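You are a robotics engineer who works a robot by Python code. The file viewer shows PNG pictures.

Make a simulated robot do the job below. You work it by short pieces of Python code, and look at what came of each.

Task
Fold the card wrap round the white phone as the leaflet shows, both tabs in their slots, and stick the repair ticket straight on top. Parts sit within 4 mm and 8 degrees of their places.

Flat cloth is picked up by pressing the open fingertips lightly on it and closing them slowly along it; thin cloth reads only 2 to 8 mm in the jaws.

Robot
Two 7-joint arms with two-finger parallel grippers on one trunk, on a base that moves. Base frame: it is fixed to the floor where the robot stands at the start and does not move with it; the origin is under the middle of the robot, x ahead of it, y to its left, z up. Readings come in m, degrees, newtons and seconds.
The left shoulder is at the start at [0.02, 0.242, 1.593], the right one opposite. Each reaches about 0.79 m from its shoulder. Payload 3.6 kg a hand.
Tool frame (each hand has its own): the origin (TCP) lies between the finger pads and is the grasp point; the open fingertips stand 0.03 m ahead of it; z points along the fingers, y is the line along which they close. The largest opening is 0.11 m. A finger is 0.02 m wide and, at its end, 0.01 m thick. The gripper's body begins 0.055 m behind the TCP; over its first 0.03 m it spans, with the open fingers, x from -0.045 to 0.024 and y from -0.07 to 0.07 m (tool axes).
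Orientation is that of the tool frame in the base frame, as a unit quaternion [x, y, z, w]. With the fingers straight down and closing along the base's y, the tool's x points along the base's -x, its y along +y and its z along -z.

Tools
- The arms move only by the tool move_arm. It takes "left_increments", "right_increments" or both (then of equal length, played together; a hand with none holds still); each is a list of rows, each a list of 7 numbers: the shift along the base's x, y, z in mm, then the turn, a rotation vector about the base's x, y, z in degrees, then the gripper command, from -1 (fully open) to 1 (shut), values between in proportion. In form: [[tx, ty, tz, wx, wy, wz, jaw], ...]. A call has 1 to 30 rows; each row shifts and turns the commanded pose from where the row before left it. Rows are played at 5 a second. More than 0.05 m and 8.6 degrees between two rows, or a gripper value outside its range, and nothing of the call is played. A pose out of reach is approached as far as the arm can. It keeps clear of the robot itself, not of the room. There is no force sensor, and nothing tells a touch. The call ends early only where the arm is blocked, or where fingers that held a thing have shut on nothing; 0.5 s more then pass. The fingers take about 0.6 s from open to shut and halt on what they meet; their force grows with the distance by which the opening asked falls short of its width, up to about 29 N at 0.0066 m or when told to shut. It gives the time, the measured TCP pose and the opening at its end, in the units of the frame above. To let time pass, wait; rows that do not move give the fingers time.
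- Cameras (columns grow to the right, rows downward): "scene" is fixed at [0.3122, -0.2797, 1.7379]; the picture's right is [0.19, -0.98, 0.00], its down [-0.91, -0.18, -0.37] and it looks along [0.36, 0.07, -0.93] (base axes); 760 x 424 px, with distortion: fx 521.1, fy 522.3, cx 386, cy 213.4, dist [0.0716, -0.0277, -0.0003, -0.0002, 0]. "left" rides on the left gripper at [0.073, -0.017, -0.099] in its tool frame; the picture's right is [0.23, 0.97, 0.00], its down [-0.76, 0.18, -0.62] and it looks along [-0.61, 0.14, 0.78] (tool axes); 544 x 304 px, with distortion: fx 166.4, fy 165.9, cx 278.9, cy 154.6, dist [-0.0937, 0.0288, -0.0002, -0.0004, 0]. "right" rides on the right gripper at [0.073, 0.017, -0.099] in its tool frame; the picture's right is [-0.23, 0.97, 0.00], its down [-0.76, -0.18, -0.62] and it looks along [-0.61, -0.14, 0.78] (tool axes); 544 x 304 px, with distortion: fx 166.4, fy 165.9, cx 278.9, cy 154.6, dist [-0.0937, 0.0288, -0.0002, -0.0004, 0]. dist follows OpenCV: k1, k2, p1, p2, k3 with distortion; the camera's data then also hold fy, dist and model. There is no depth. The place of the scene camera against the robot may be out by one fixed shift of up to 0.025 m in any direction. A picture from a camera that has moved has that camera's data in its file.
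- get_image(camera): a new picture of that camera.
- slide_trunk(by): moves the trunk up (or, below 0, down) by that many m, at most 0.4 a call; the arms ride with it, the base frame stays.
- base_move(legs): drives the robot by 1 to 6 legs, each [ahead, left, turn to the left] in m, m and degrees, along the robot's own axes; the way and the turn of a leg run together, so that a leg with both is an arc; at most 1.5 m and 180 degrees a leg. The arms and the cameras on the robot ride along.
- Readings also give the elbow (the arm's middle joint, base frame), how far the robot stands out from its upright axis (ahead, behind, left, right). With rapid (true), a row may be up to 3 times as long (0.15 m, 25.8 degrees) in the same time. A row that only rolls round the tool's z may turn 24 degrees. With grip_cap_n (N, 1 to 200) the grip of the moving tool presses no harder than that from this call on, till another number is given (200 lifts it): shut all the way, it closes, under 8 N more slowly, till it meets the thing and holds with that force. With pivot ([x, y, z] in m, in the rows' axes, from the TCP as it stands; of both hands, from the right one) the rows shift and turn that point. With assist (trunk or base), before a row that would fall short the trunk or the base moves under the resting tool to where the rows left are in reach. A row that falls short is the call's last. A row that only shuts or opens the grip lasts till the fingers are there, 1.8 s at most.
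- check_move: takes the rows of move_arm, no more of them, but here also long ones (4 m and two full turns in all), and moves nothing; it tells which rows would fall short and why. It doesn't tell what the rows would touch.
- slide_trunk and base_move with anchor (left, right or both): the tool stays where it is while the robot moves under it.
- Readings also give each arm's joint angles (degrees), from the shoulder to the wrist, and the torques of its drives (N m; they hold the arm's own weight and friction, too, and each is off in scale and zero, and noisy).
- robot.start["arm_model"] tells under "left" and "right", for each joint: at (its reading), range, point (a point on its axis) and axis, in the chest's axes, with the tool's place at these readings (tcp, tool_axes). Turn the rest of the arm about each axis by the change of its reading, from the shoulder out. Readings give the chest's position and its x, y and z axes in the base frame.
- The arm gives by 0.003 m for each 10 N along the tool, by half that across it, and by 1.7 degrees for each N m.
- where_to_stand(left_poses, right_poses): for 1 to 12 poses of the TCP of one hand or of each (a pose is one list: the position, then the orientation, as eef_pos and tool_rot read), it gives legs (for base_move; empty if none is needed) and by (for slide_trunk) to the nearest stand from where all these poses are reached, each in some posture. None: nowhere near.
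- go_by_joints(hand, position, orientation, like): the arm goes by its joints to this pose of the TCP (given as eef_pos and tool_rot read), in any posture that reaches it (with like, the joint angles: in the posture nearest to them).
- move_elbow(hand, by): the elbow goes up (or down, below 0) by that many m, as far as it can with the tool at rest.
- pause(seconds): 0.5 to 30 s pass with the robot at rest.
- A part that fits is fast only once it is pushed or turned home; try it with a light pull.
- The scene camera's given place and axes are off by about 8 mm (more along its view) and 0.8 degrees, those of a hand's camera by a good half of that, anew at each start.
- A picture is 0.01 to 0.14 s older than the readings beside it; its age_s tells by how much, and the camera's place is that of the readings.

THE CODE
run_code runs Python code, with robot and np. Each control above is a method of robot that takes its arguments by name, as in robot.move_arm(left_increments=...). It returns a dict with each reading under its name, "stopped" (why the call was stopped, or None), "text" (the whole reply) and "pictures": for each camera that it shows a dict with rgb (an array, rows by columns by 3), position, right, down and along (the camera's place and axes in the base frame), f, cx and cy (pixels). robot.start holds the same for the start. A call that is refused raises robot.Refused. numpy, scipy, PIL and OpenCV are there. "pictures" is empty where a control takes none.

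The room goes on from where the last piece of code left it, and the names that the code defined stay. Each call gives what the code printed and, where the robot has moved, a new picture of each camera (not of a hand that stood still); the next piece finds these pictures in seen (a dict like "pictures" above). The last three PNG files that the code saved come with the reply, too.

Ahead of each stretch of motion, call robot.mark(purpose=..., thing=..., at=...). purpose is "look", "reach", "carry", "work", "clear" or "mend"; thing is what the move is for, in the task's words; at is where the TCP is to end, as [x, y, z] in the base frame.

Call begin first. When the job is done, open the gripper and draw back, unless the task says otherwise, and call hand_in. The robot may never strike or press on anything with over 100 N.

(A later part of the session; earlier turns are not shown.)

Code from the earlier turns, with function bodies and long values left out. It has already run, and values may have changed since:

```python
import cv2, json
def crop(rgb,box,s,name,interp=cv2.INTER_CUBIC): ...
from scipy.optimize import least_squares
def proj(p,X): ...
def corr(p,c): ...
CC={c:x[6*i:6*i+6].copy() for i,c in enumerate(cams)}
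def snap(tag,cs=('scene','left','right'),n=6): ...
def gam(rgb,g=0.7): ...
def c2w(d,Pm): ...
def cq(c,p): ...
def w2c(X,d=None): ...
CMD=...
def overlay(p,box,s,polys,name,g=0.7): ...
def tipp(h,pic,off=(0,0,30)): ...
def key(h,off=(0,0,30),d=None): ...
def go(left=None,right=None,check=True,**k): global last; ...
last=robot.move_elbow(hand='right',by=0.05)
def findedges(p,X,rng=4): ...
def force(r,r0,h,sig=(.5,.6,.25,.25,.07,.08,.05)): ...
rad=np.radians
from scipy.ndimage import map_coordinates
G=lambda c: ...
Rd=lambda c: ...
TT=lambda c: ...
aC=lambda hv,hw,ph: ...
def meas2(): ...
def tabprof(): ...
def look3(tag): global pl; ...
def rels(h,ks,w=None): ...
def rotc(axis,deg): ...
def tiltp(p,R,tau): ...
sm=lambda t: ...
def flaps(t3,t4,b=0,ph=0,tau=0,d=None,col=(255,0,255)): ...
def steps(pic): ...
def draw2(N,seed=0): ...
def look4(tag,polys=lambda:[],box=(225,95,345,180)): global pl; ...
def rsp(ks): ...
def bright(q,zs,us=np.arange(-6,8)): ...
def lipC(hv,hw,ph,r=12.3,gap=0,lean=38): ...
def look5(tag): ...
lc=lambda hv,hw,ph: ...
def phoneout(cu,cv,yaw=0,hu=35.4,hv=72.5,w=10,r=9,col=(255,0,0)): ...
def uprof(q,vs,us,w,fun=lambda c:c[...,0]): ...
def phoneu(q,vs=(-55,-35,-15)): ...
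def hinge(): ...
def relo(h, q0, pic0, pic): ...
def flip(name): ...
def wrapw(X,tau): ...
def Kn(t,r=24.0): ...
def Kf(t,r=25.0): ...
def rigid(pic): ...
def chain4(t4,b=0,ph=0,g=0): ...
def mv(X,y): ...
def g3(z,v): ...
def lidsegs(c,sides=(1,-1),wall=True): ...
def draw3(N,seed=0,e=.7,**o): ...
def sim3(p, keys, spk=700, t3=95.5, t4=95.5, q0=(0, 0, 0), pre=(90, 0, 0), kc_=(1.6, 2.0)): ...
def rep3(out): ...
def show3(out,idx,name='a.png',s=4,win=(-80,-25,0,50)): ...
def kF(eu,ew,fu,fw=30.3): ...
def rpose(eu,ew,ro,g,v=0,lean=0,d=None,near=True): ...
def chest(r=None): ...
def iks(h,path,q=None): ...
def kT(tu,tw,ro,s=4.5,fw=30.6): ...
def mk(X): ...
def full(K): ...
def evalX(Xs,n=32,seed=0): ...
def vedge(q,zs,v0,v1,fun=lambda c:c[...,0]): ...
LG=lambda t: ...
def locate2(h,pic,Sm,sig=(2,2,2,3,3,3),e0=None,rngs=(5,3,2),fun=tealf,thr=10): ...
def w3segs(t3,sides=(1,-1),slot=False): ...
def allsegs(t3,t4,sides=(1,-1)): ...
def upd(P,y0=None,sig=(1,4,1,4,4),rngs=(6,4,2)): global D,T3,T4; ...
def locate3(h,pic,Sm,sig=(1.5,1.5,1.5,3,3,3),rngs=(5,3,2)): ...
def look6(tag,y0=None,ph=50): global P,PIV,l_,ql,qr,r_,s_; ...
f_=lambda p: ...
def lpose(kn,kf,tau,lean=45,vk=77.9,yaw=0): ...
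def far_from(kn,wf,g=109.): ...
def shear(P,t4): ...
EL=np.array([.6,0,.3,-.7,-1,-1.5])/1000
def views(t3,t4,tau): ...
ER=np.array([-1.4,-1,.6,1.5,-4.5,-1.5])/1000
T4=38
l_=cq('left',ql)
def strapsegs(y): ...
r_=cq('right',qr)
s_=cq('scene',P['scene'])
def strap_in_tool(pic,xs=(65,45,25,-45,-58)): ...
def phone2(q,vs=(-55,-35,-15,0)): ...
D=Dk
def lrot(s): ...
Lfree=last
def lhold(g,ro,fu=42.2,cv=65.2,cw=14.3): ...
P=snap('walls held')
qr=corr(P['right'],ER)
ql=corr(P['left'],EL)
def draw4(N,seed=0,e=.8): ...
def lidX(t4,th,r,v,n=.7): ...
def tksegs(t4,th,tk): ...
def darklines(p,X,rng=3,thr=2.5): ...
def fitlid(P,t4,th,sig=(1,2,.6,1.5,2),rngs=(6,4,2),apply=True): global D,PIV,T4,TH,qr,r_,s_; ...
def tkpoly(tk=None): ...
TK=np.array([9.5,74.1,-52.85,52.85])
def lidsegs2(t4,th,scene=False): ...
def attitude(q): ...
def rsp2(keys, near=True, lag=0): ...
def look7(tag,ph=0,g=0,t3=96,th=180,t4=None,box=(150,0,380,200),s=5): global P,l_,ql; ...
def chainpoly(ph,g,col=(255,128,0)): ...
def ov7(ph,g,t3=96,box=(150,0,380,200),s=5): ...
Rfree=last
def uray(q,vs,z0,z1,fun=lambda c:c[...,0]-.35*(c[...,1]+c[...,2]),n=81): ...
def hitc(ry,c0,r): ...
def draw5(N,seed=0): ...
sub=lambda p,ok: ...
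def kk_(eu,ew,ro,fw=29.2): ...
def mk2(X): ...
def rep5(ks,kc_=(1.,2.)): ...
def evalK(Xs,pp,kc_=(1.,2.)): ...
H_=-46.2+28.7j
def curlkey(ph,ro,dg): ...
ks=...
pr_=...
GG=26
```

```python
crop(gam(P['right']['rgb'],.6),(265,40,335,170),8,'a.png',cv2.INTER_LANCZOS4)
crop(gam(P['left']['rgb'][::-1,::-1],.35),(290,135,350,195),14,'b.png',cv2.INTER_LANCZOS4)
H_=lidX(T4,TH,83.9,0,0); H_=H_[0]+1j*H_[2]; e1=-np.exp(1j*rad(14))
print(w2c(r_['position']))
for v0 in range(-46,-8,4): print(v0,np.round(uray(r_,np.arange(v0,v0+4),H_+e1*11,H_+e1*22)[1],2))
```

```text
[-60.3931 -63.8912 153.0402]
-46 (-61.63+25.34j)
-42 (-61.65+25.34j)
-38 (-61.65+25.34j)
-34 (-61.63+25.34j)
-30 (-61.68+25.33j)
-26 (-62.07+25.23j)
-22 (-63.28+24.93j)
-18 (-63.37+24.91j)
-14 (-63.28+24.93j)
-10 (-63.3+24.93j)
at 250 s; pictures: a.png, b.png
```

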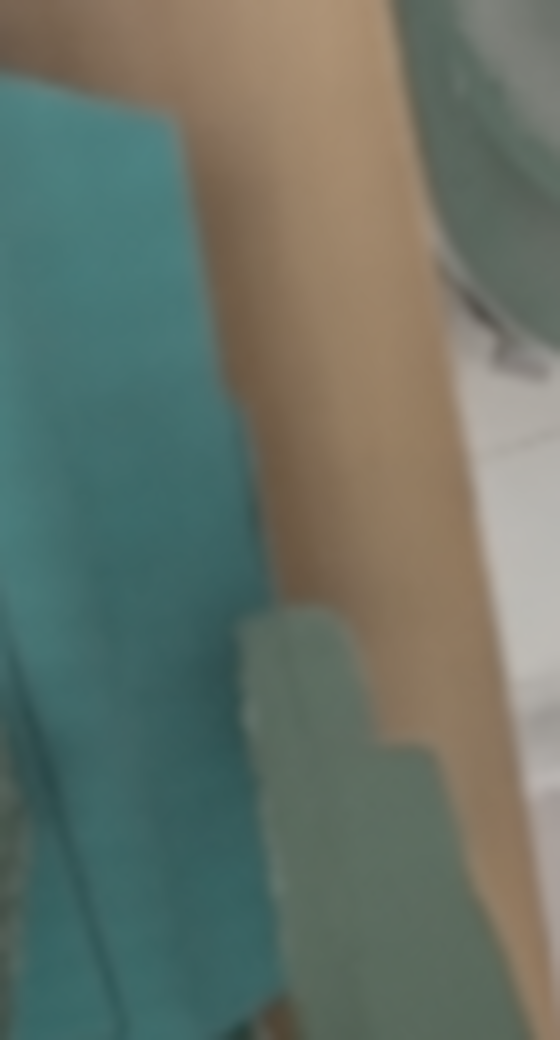

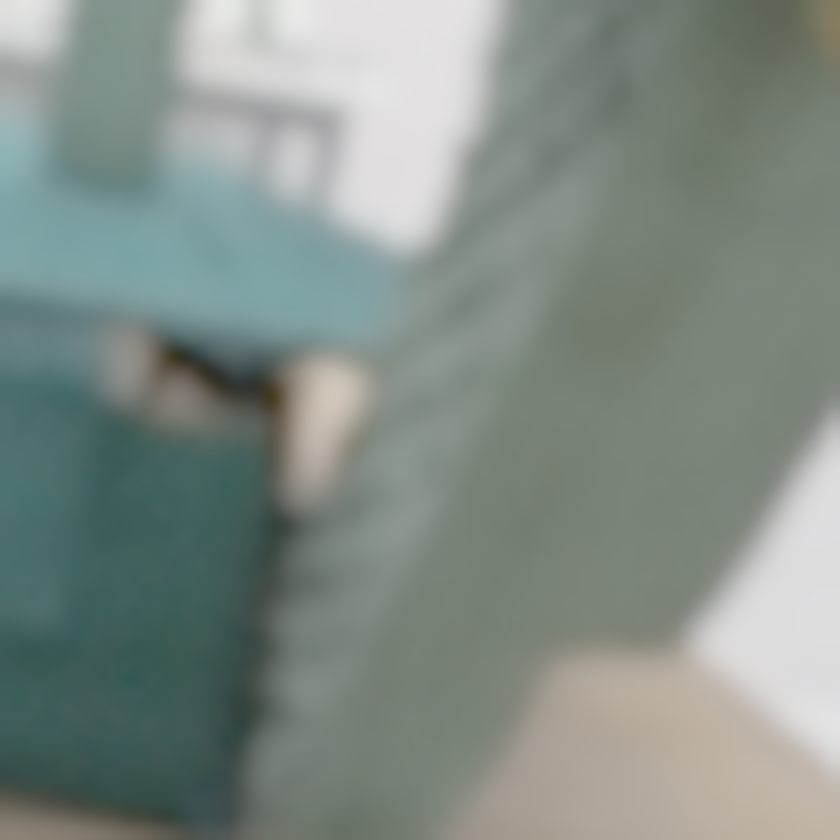

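```python
def lipkey(ph,hw,r=12.6,hu=-45.6,g=26,df=0):
    e=-np.exp(1j*rad(ph)); z=hu+1j*hw+r*e-.7j*e; fw=29.7+(hw-29.3)*.75+df
    return z.real,z.imag,np.degrees(np.arcsin((fw-z.imag)/g)),g
ks=[(2,)+lipkey(16,29.3),(4,)+lipkey(36,29.2),(6,)+lipkey(57,29.9),(8,)+lipkey(77,31.4)]; print(np.round(ks,1))
pr_=rsp2(ks)
robot.mark(purpose='work',thing="card wrap: tuck the lid's tab into its slot",at=[float(x) for x in pr_[-1][0]])
go(None,pr_)
look7('c4',72,66,box=(220,20,380,200),s=6); print(force(last,Rfree,'right')[0])
overlay(s_,(290,230,420,320),9,chainpoly(72,66),'c.png',.7)
```

```text
[[  2.  -57.9  26.5   7.1  26. ]
 [  4.  -56.2  22.4  16.2  26. ]
 [  6.  -53.   19.7  23.7  26. ]
 [  8.  -49.1  19.3  27.5  26. ]]
t 251.9 []
  right tip [-40.3   6.6  26.7] err [-2.5 -0.8  1.5] [-0.1  0.5  0. ] w 0.0257 
     q [4.5, -1.5, -54.2, 96.0, 125.5, 101.6, 117.9] tau [5.52, -4.52, 0.74, 5.01, -0.85, -0.62, -0.04]
lid fit [57, 45, 40, 43] rms 1.09 [  1.6   0.1   0.5  94.7 180.3  -1.2  -0.6   1.7  -1.8  -2.   -2.1]
F [-1.9 -0.5 -1.2] lw 0.082 near [-51.6   7.5  19.2] far [-28.7   7.3  30.8] cmd near [-50.6   7.9  19.3] [-90.5  -0.1  26.9] lip hinge [-45.2   0.   28.8]
[ 3.5  0.1 -2. ]
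at 252 s; pictures: scene, right, a.png, b.png, c.png
```

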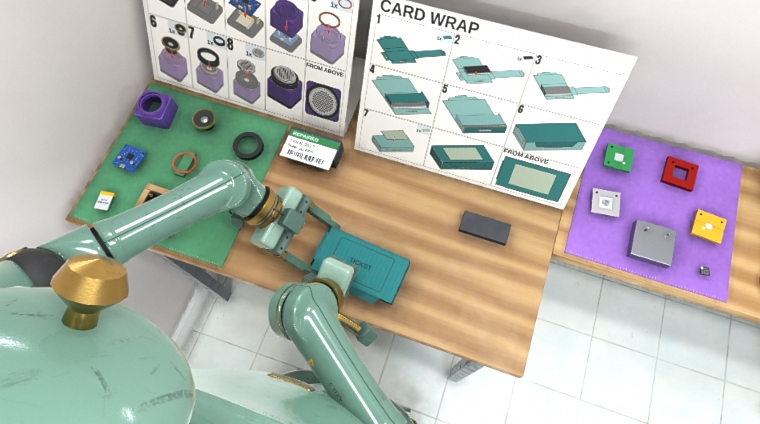

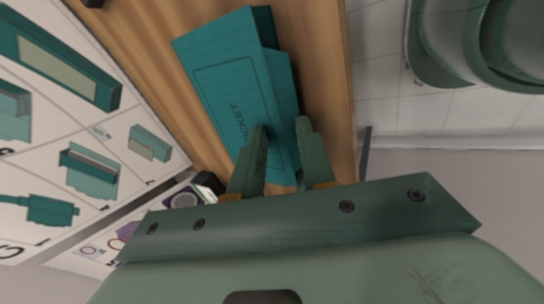

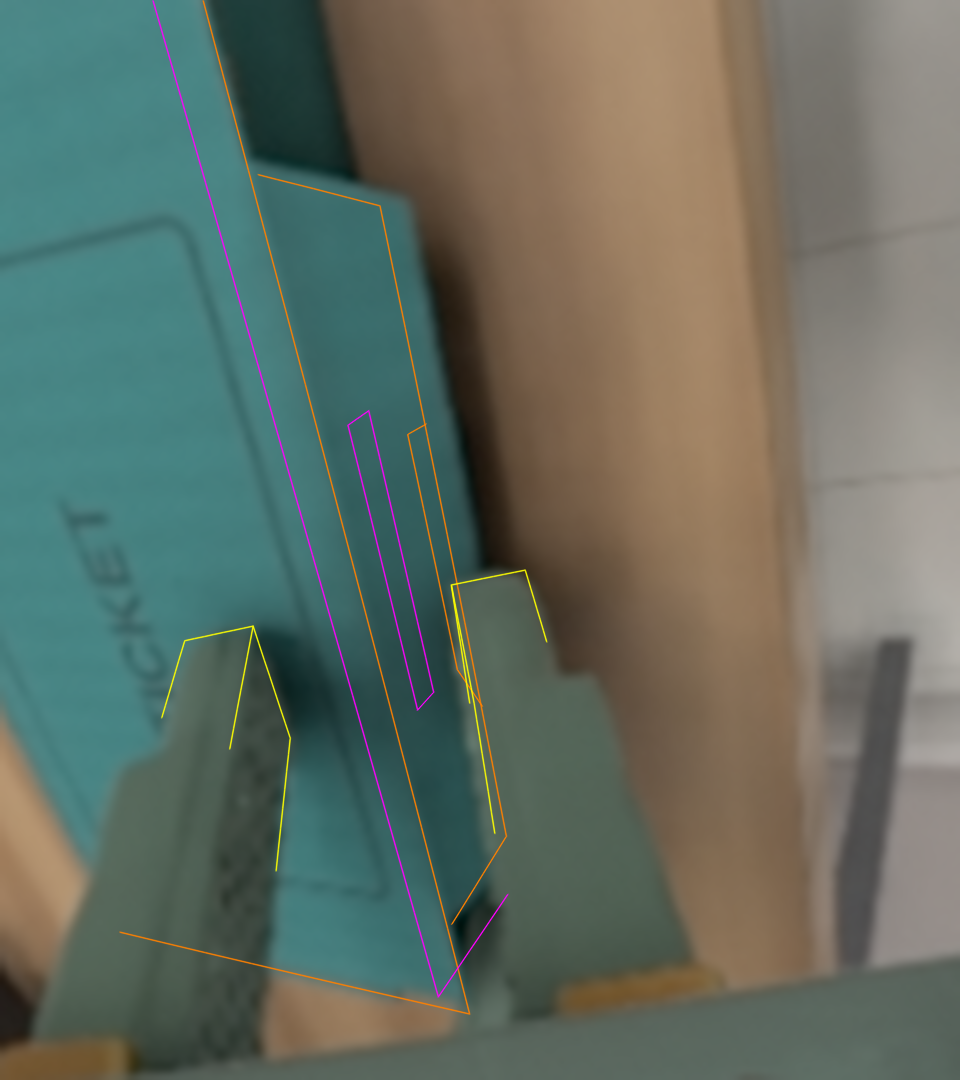

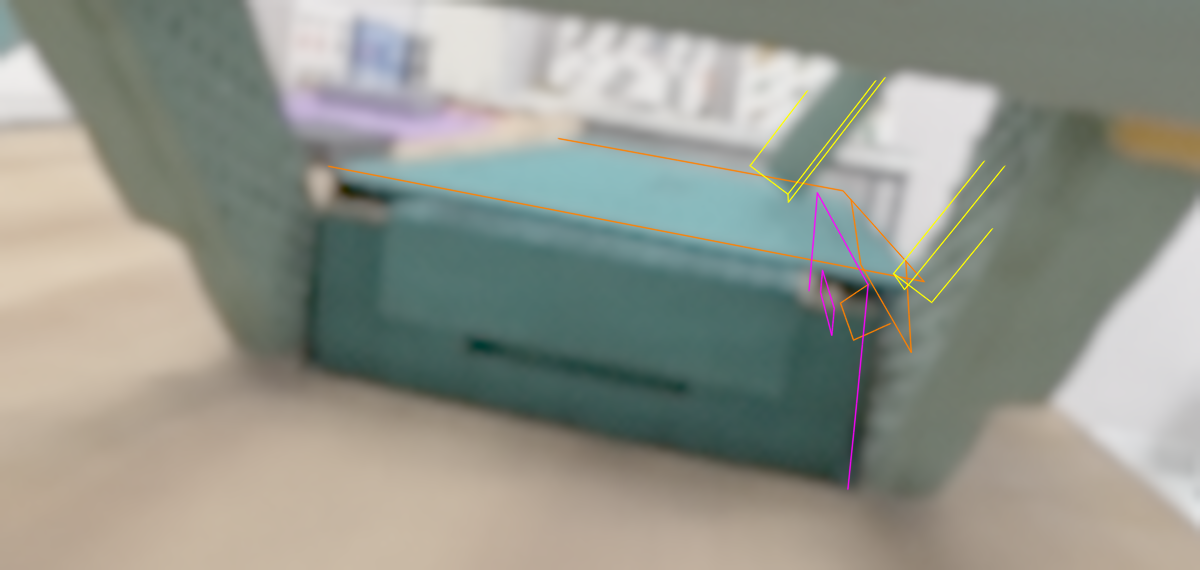

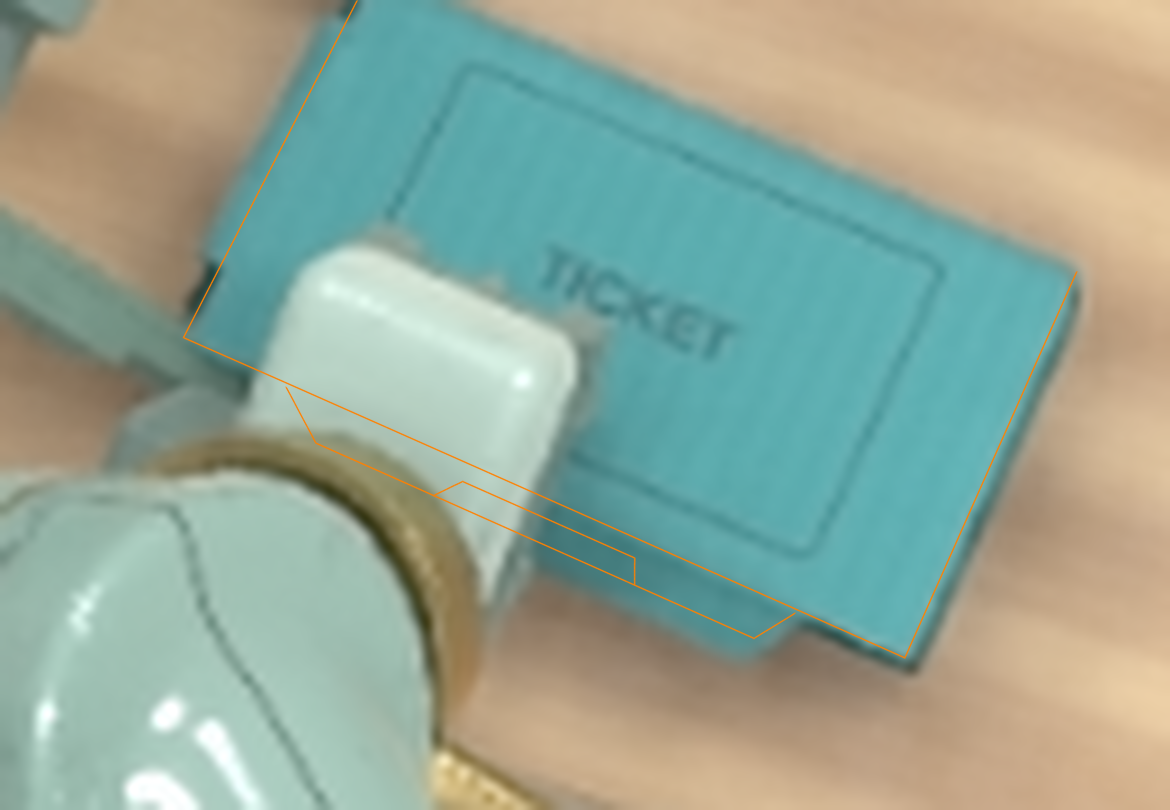

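```python
def rstep(seq,near=True,lag=0):
    k=key('right',(0,GG/2 if near else -GG/2,30)); return rsp2([(n,k[1]+du,k[3]+dw,k[6]+dr,g) for n,du,dw,dr,g in seq],near,lag)
def lipang(q,a0):
    H_=lidX(T4,TH,83.9,0,0); H_=H_[0]+1j*H_[2]; e1=-np.exp(1j*rad(a0)); ry=uray(q,np.arange(-45,-28),H_+e1*11,H_+e1*23,lambda c:c[...,1]); return hitc(ry,H_,16.25)
pr_=rstep([(3,3.4,2.2,0,26)])
robot.mark(purpose='work',thing="card wrap: tuck the lid's tab into its slot",at=[float(x) for x in pr_[-1][0]])
go([CMD['left']+(76.3,)]*len(pr_),pr_)
look7('c5',74,66,box=(220,20,380,200),s=6); print(force(last,Rfree,'right')[0],lipang(r_,74),lipang(s_,74))
overlay(s_,(290,230,420,320),9,chainpoly(74,66),'c.png',.7)
```

```text
t 252.8 []
  left tip [ 0.7 71.5  7.5] err [ 1.9 -0.6  0.2] [-0.3 -0.3  0.8] w 0.0817 
     q [21.6, 26.7, -44.1, 78.3, 98.6, -71.2, -60.6] tau [7.86, 2.63, 2.28, 5.1, 0.32, -0.41, -0.02]
  right tip [-38.9   6.9  28.5] err [-3.1 -0.9  1. ] [0.3 0.1 0.1] w 0.0261 
     q [4.6, -1.1, -53.8, 96.6, 126.2, 101.2, 117.2] tau [7.41, -6.01, 1.12, 5.99, -1.04, -0.75, -0.06]
lid fit [56, 45, 40, 43] rms 1.13 [  3.4   0.7   1.5  94.8 180.2  -0.9  -1.3   2.5  -1.4  -4.2  -0.8]
F [-3.8  1.  -0.7] lw 0.0817 near [-51.4   7.3  21.1] far [-28.1   6.7  33. ] cmd near [-50.4   8.3  21.5] [-91.4   0.   27. ] lip hinge [-45.2   0.   29. ]
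[ 3.4 -0.1  1. ] [5.0, 47.0] [-60.0, 82.0]
at 253 s; pictures: scene, a.png, b.png, c.png
```

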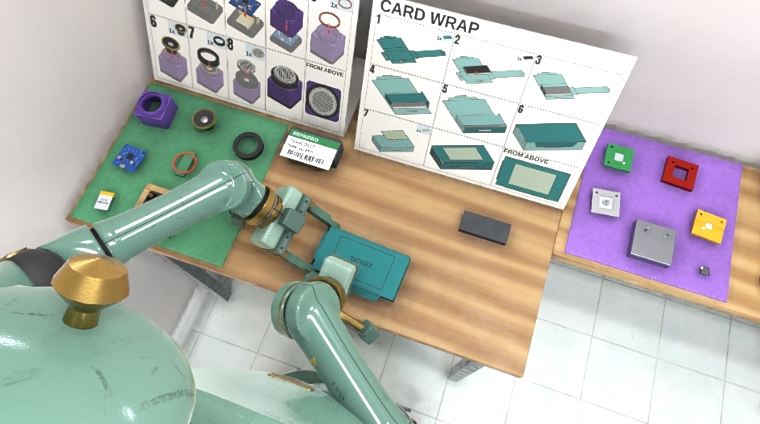

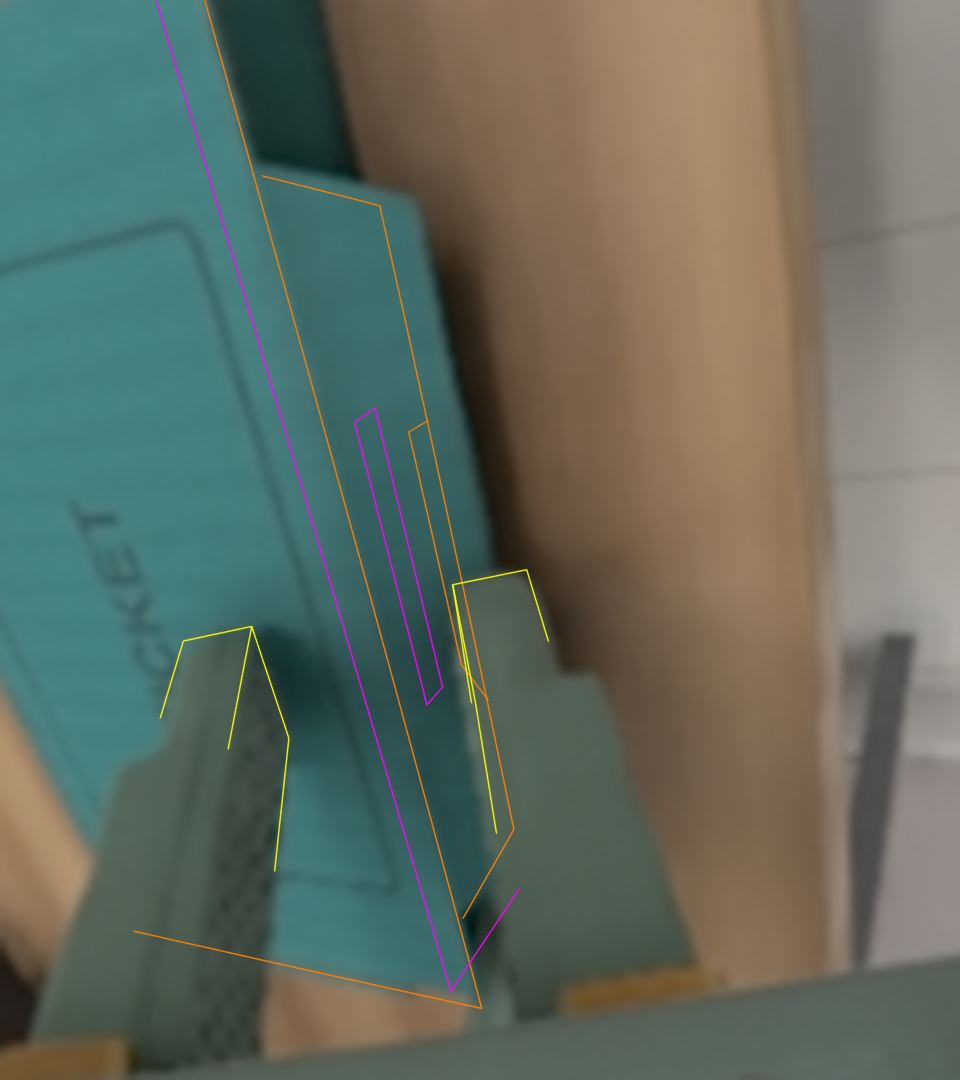

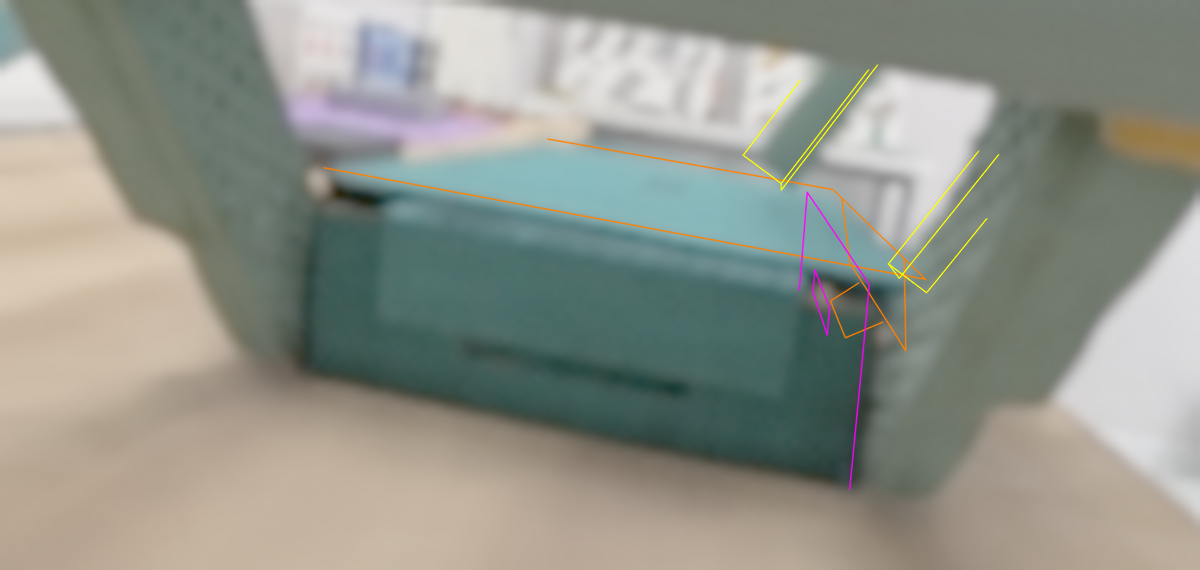

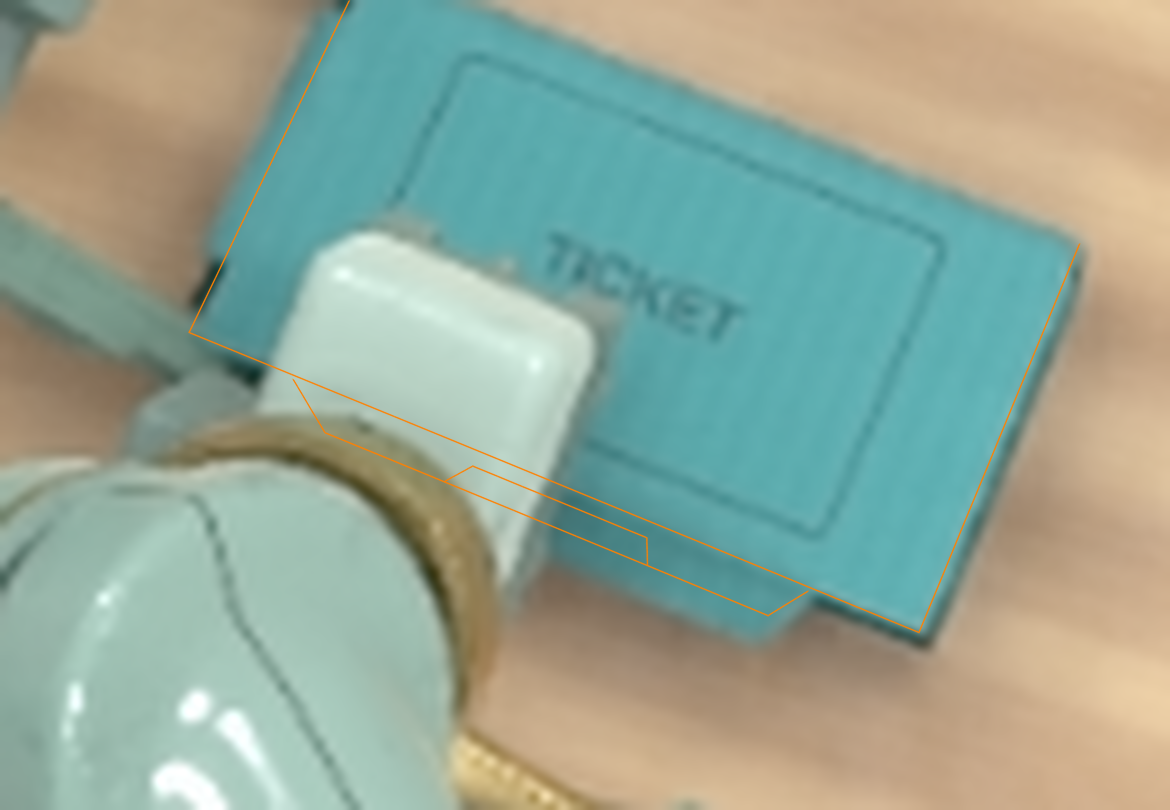

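```python
ks=[(1,-50.8,20.6,25,29.3),(3,-51,19.8,18.5,42),(6,-51,19.8,11.5,70),(9,-51,19.8,8.3,95),(10,-51,19.8,7.6,99),(11,-51,19.6,6,99),(13,-50.8,18.2,1.5,99)]
pr_=rsp2(ks,lag=.7)
print([ (round(float(w2c(p+R@np.array([0,-g/2,30])/1000)[0]),1),round(float(w2c(p+R@np.array([0,-g/2,30])/1000)[2]),1)) for p,R,g in pr_])
robot.mark(purpose='work',thing="card wrap: tuck the lid's tab into its slot",at=[float(x) for x in pr_[-1][0]])
go(None,pr_); GG=99
look7('c6',60,66,box=(170,0,380,200),s=5); print(force(last,Rfree,'right')[0],lipang(r_,60))
overlay(s_,(290,230,420,320),9,chainpoly(60,66),'c.png',.7)
```

```text
[(-25.4, 32.5), (-20.5, 32.2), (-13.6, 32.3), (-5.3, 32.7), (4.5, 33.0), (14.4, 33.1), (23.8, 33.3), (33.0, 33.4), (40.8, 33.2), (45.9, 32.7), (47.5, 29.9), (47.8, 25.9), (48.2, 20.8)]
t 256.3 []
  right tip [-3.3  7.8 21.1] err [-1.8  0.3  1.6] [0.1 0.4 0.2] w 0.1003 
     q [21.7, -7.0, -42.6, 78.2, 147.0, 118.1, 96.8] tau [10.23, -5.18, 0.93, 5.71, -0.53, -0.41, 0.01]
lid fit [16, 29, 0, 52] rms 0.99 [  0.4   5.7   0.9  94.  181.1  -1.5   1.9   5.    5.3  -5.2  -2.9]
F [-3.4  0.1 -0.8] lw 0.0818 near [-52.    7.5  19.9] far [48.3  6.4 21.1] cmd near [-51.1   2.6  18.2] [-90.6   0.4   0.7] lip hinge [-44.8   0.   27.8]
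[ 2.2  0.2 -0.7] [-84.0, 54.0]
at 256 s; pictures: scene, right, a.png, b.png, c.png
```

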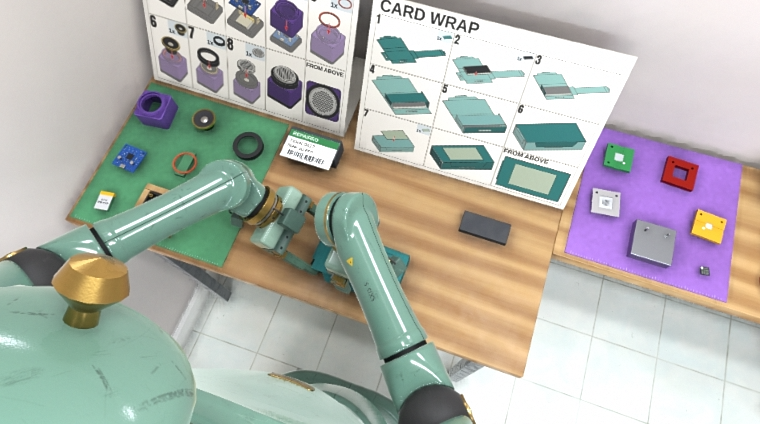

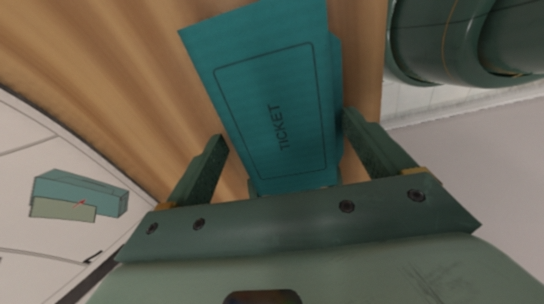

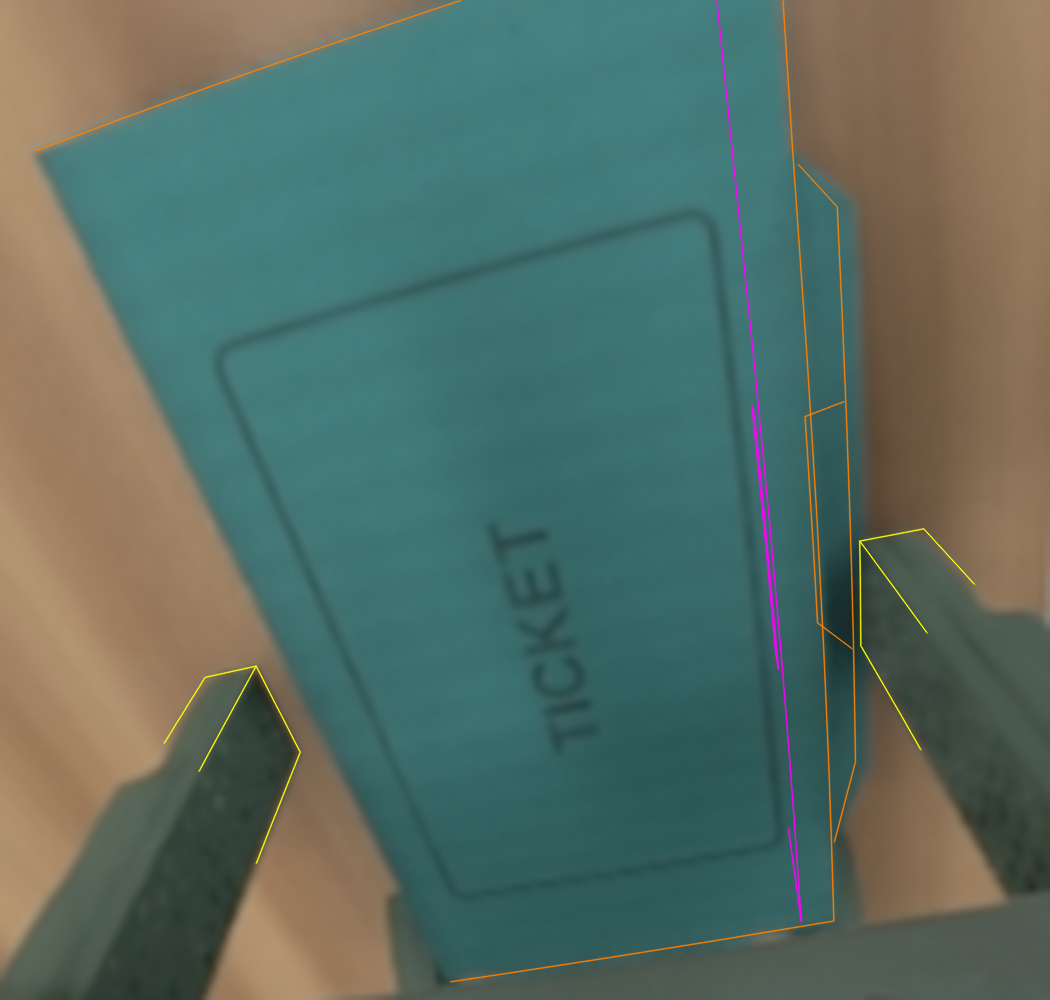

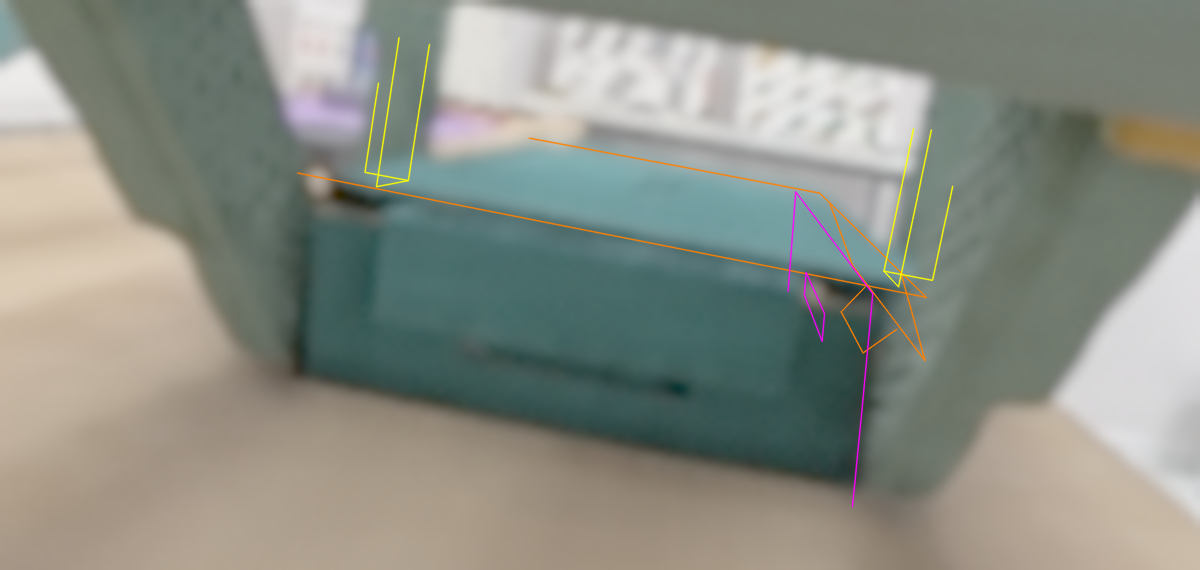

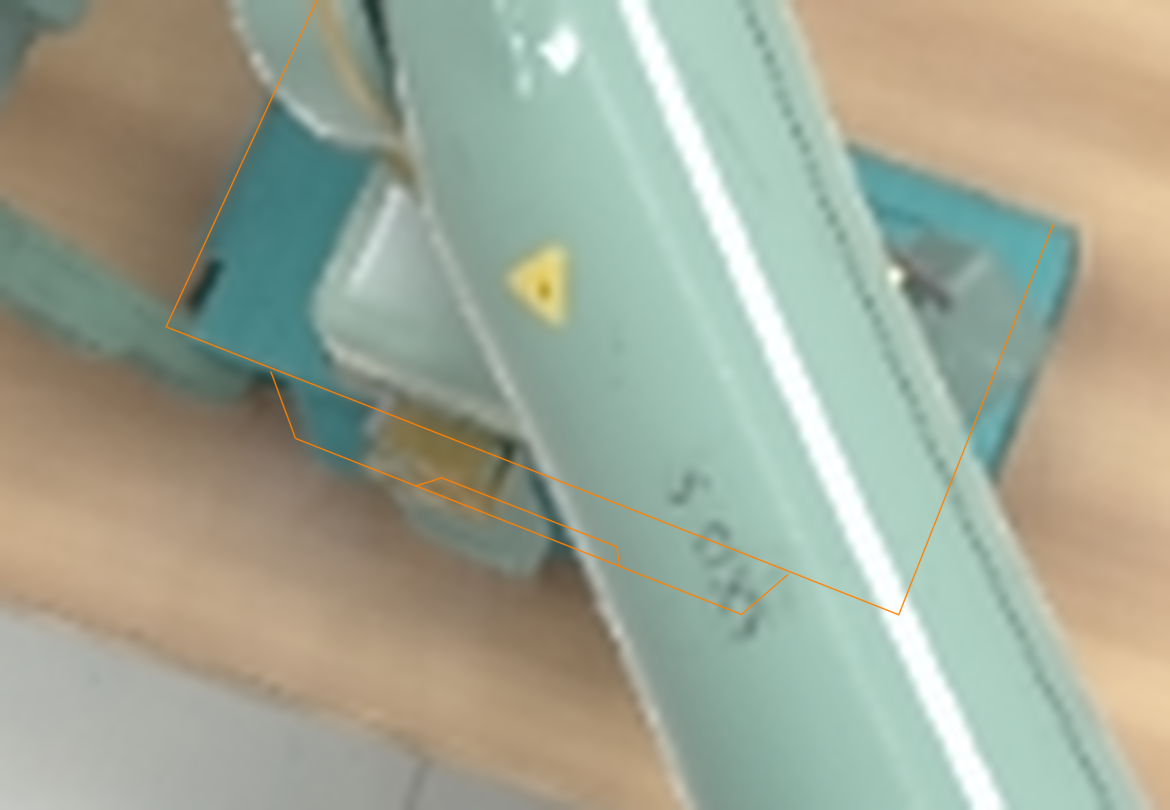

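```python
c_=c2w(D,[-.4,-5.7,0])*1000; D=dict(D,x=c_[0],y=c_[1],yaw=D['yaw']-.9)
fitlid(LG('c5')['P'],94.8,180.2,sig=(1,2,.7,1.5,2))
def wedge(q,us,v,w0,w1,fun=lambda c:c[...,0],n=101):
    ws=np.linspace(w0,w1,n); uv=proj(q,c2w(D,np.array([[[u,v,w] for u in us] for w in ws])))
    col=np.stack([map_coordinates(q['rgb'][...,c].astype(float),[uv[...,1],uv[...,0]],order=3).mean(1) for c in range(3)],1)
    g=abs(np.gradient(fun(col))); k=g[3:-3].argmax()+3; sl=slice(max(0,k-18),k+19); wg=np.maximum(g[sl]-.5*g[k],0); return (ws[sl]*wg).sum()/wg.sum()
def lidh(Pp):
    q=cq('left',corr(Pp['left'],EL)); t=lambda c:c[...,1]-c[...,0]
    return np.round([wedge(q,np.arange(-38,-20),-77.9,23,38,t),wedge(q,np.arange(-15,5),-77.9,23,38,t),wedge(q,np.arange(12,28),-77.9,23,38,t),wedge(q,np.arange(-39,-34,.5),77.9,26,35,t),wedge(q,np.arange(32,37,.5),77.9,26,35,lambda c:c[...,1]),wedge(q,np.arange(-35,-20),78,-5,3),wedge(q,np.arange(15,35),78,-5,3)],2)
for t in('c0','c1','c2','c3','c4','c5','c6'): print(t,lidh(LG(t)['P']))
def fitr(Pp,rngs=(7,4,2)):
    global qr,r_
    y0=ER*1000; y=y0.copy(); sg=np.array([3,3,3,3,3,6.]); cam=lambda y:corr(Pp['right'],CC['right']+y/1000)
    XX=[(c2w(D,lidsegs2(T4,TH)),findedges),(c2w(D,tksegs(T4,TH,TK)),darklines)]
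    for rng in rngs:
        M=[fn(cam(y),X,rng) for X,fn in XX]
        def rs(z):
            r=np.concatenate([((proj(cam(z),X[m[:,0].astype(int),0])-m[:,1:3])*m[:,3:5]).sum(1)/.3 for (X,_),m in zip(XX,M) if len(m)]); return np.r_[np.sign(r)*np.sqrt(4*np.log1p(r*r/4)),(z-y0)/sg]
        s=least_squares(rs,y); y=s.x
    print('right fit',[len(m) for m in M],s.fun.std().round(2),y.round(1)); qr=corr(Pp['right'],y/1000); r_=cq('right',qr)
def look8(tag,ph,g=66,new=True):
    global P,ql,l_
    P=snap(tag) if new else LG(tag)['P']; fitr(P); ql=corr(P['left'],EL); l_=cq('left',ql); w=last['right_grip_width']*1000
    print('FL',force(last,Lfree,'left')[0],'FR',force(last,Rfree,'right')[0],'gap',w,'near',tipp('right',qr,(0,w/2,30)).round(1),'far',tipp('right',qr,(0,-w/2,30)).round(1),'cmd near',np.round(key('right',(0,GG/2,30))[1:4],1),attitude(qr),'H',lidX(T4,TH,83.9,0,0).round(1),'lip',lipang(r_,ph),'\nlidh',lidh(P))
    ov7(ph,g,96,(170,0,380,200),5); crop(gam(P['left']['rgb'][::-1,::-1],.4),(200,120,340,210),8,'b.png',cv2.INTER_LANCZOS4)
look8('c6',54,new=False)
```

```text
lid fit [56, 45, 40, 43] rms 1.09 [  0.1   0.    0.   95.  180.2  -0.9  -1.3   2.5  -1.3  -4.4  -0.6]
c0 [29.62 29.1  29.77 29.52 29.22 -0.75  0.27]
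c1 [28.84 29.24 29.57 28.57 34.38 -1.03 -0.2 ]
c2 [28.87 29.58 29.59 28.5  34.3  -0.94 -0.16]
c3 [29.36 29.8  29.67 29.38 34.3  -1.   -0.22]
c4 [28.69 29.51 29.6  28.5  28.74 -0.99 -0.42]
c5 [28.68 29.32 29.69 28.64 28.64 -0.97 -0.9 ]
c6 [28.79 29.3  29.75 28.94 34.35 -0.54 -0.81]
right fit [29, 52] 0.62 [ -2.3  -1.9   1.1   3.3  -4.1 -21.2]
FL [-3.4  0.1 -0.8] FR [ 2.2  0.3 -0.7] gap 100.3 near [-52.6   7.4  20.9] far [47.7  6.4 21.1] cmd near [-50.9   7.5  18.2] [-90.6   0.5   0.1] H [-45.3   0.   29. ] lip [-81.0, 49.0] 
lidh [28.79 29.3  29.75 28.94 34.35 -0.54 -0.81]
at 256 s; pictures: a.png, b.png
```

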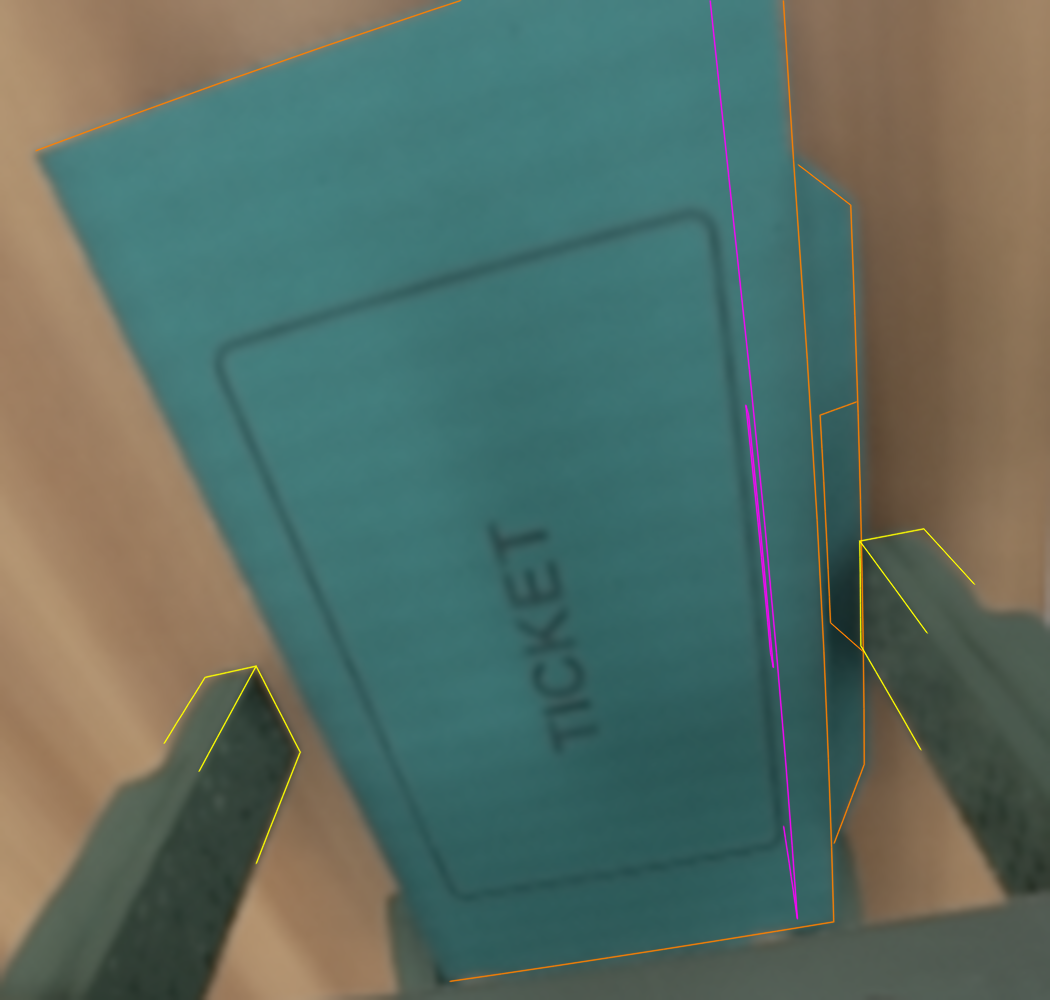

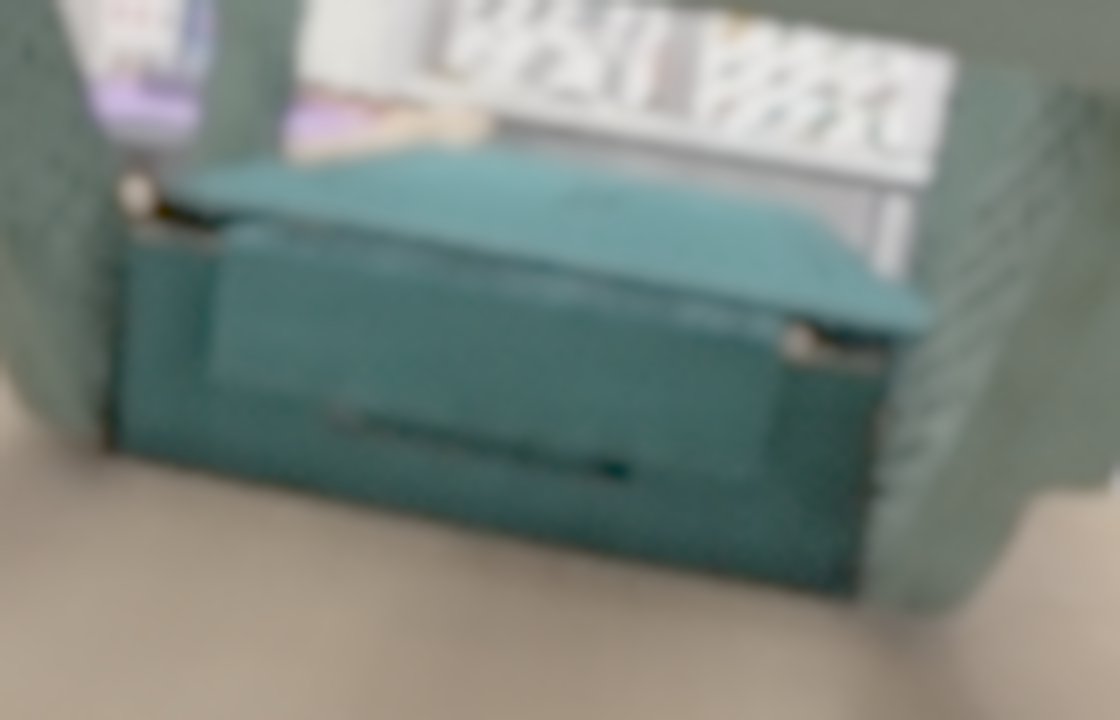

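```python
pr_=rsp2([(2,-51,12.5,1.5,96.5),(4,-50.4,7.8,1.5,92),(5,-50.2,8.2,1.5,92),(7,-50.2,13.3,1.5,92)],lag=.7)
robot.mark(purpose='work',thing="card wrap: tuck the lid's tab into its slot",at=[float(x) for x in pr_[-1][0]])
go(None,pr_); GG=92
look8('c7',70)
```

```text
t 258.3 []
  right tip [-5.9  5.9 14.7] err [-1.5 -1.5  0.2] [-0.2  0.3  0.3] w 0.0929 
     q [20.6, -7.2, -42.2, 78.0, 146.4, 116.8, 97.1] tau [11.02, -4.71, 1.44, 5.53, -0.67, -0.36, -0.11]
right fit [26, 52] 0.96 [ -1.   -1.7   2.1   2.9   5.3 -11.2]
FL [-3.6  0.8 -1.1] FR [ 2.2 -1.   0.1] gap 92.89999999999999 near [-51.3   5.8  12.3] far [41.6  5.1 14. ] cmd near [-50.2   7.5  13.3] [-90.5  -0.    1.1] H [-45.3   0.   29. ] lip [-93.0, 67.0] 
lidh [33.3  31.35 30.75 33.11 34.33 -0.51 -0.78]
at 258 s; pictures: scene, right, a.png, b.png
```

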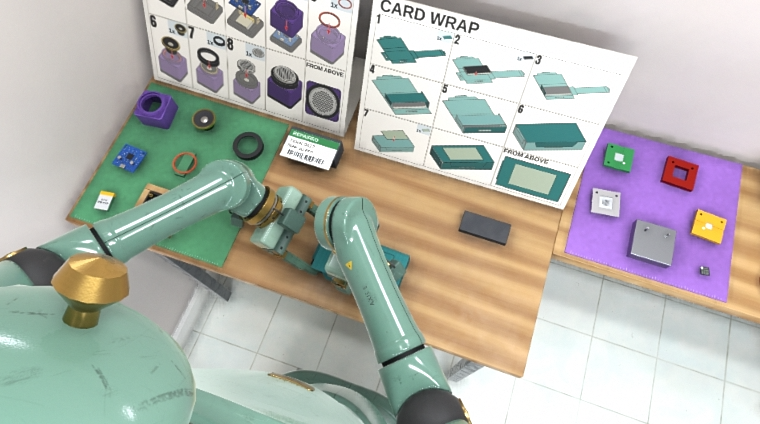

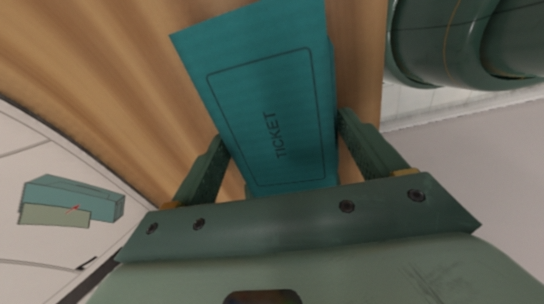

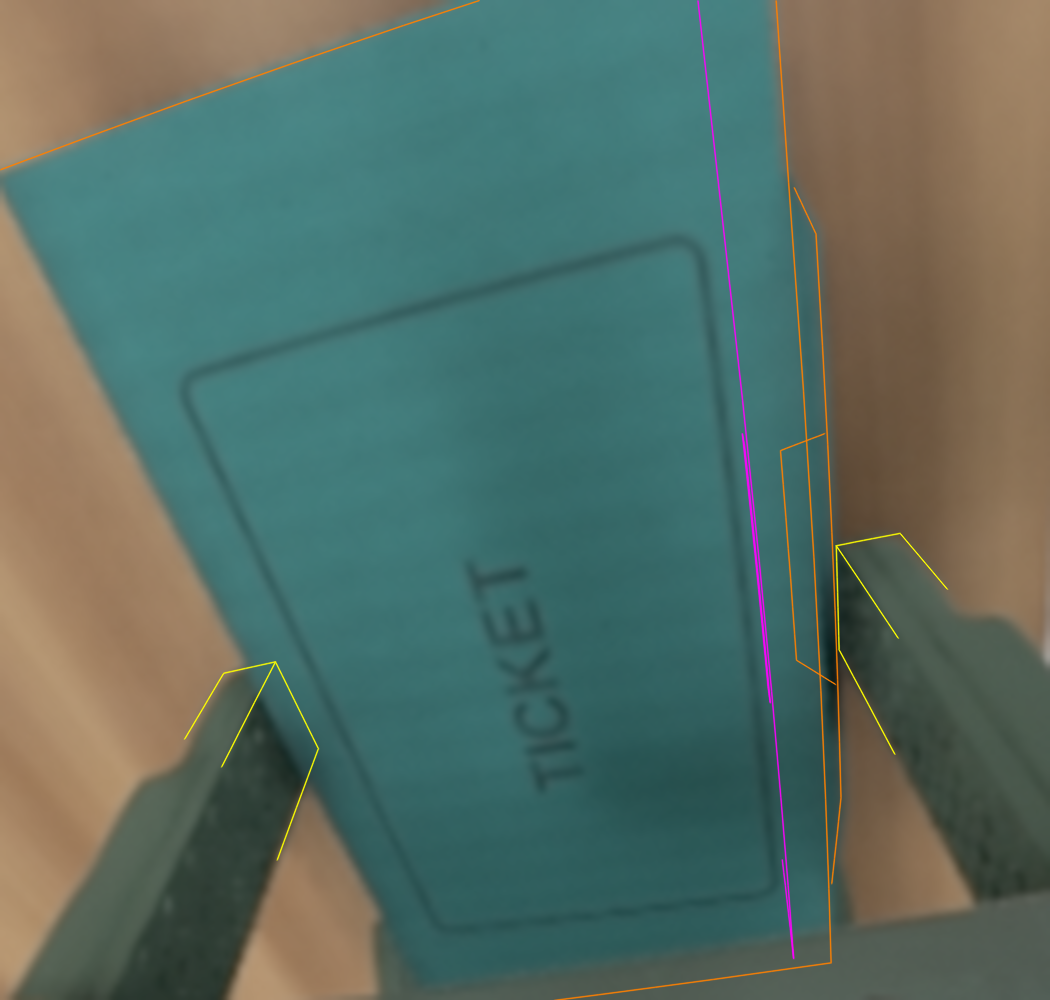

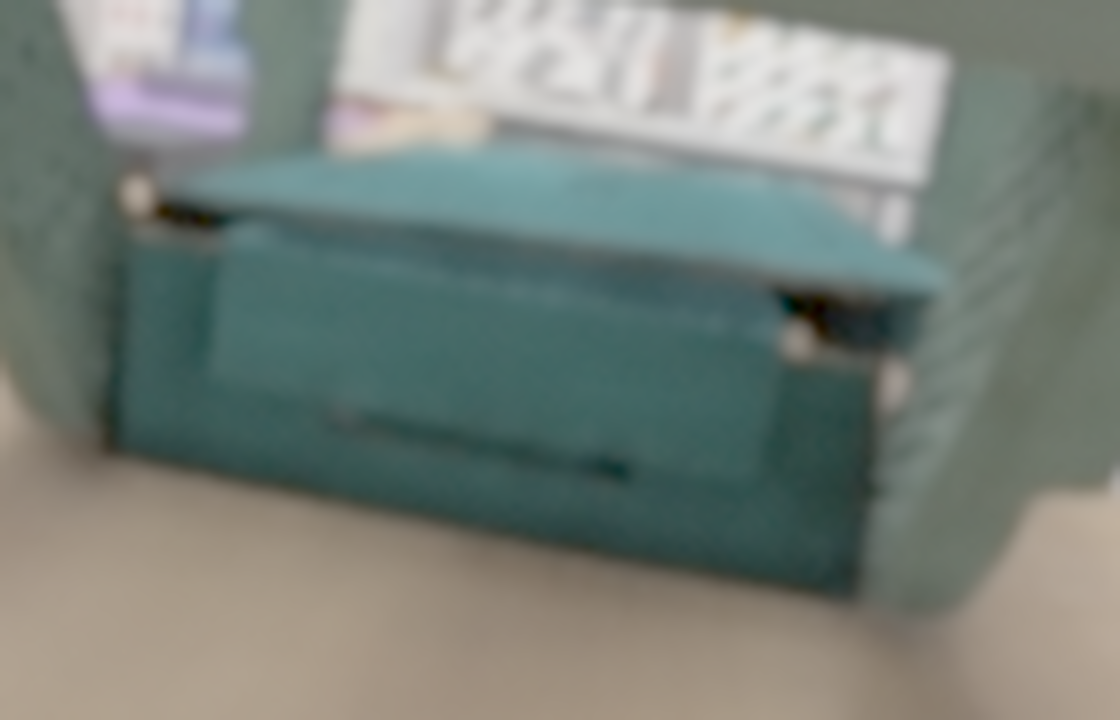

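```python
pr_=rsp2([(1,-49.5,11.4,1.2,92),(2,-47.6,11,1,89),(3,-45.0,10.9,.8,86),(4,-45.0,10.6,.6,86),(6,-45.0,9.2,.4,86)],lag=.7)
robot.mark(purpose='work',thing="card wrap: tuck the lid's tab into its slot",at=[float(x) for x in pr_[-1][0]])
pr_=[(p,R,g) for (p,R,_),g in zip(pr_,[92,92,89,86,86,86])]
go(None,pr_); GG=86
look8('c8',88)
```

```text
t 259.7 []
  right tip [-3.7  8.5 11.9] err [-1.7  1.2  2.4] [-0.3  0.1  0.5] w 0.0866 
     q [21.3, -7.9, -41.4, 75.9, 147.2, 116.2, 96.4] tau [10.19, -6.23, 1.0, 5.9, -0.26, -0.36, 0.05]
right fit [25, 52] 0.82 [ -2.6  -2.7   1.4   3.1   1.7 -10.1]
FL [-3.7 -0.3 -1. ] FR [ 1.8  1.5 -0.4] gap 86.6 near [-45.3   5.8   9.9] far [41.3  5.6 10. ] cmd near [-45.    7.5   9.2] [-90.2   0.    0.1] H [-45.3   0.   29. ] lip [-111.0, 85.0] 
lidh [31.95 31.03 30.39 31.64 28.73 -1.39 -1.61]
at 260 s; pictures: scene, right, a.png, b.png
```

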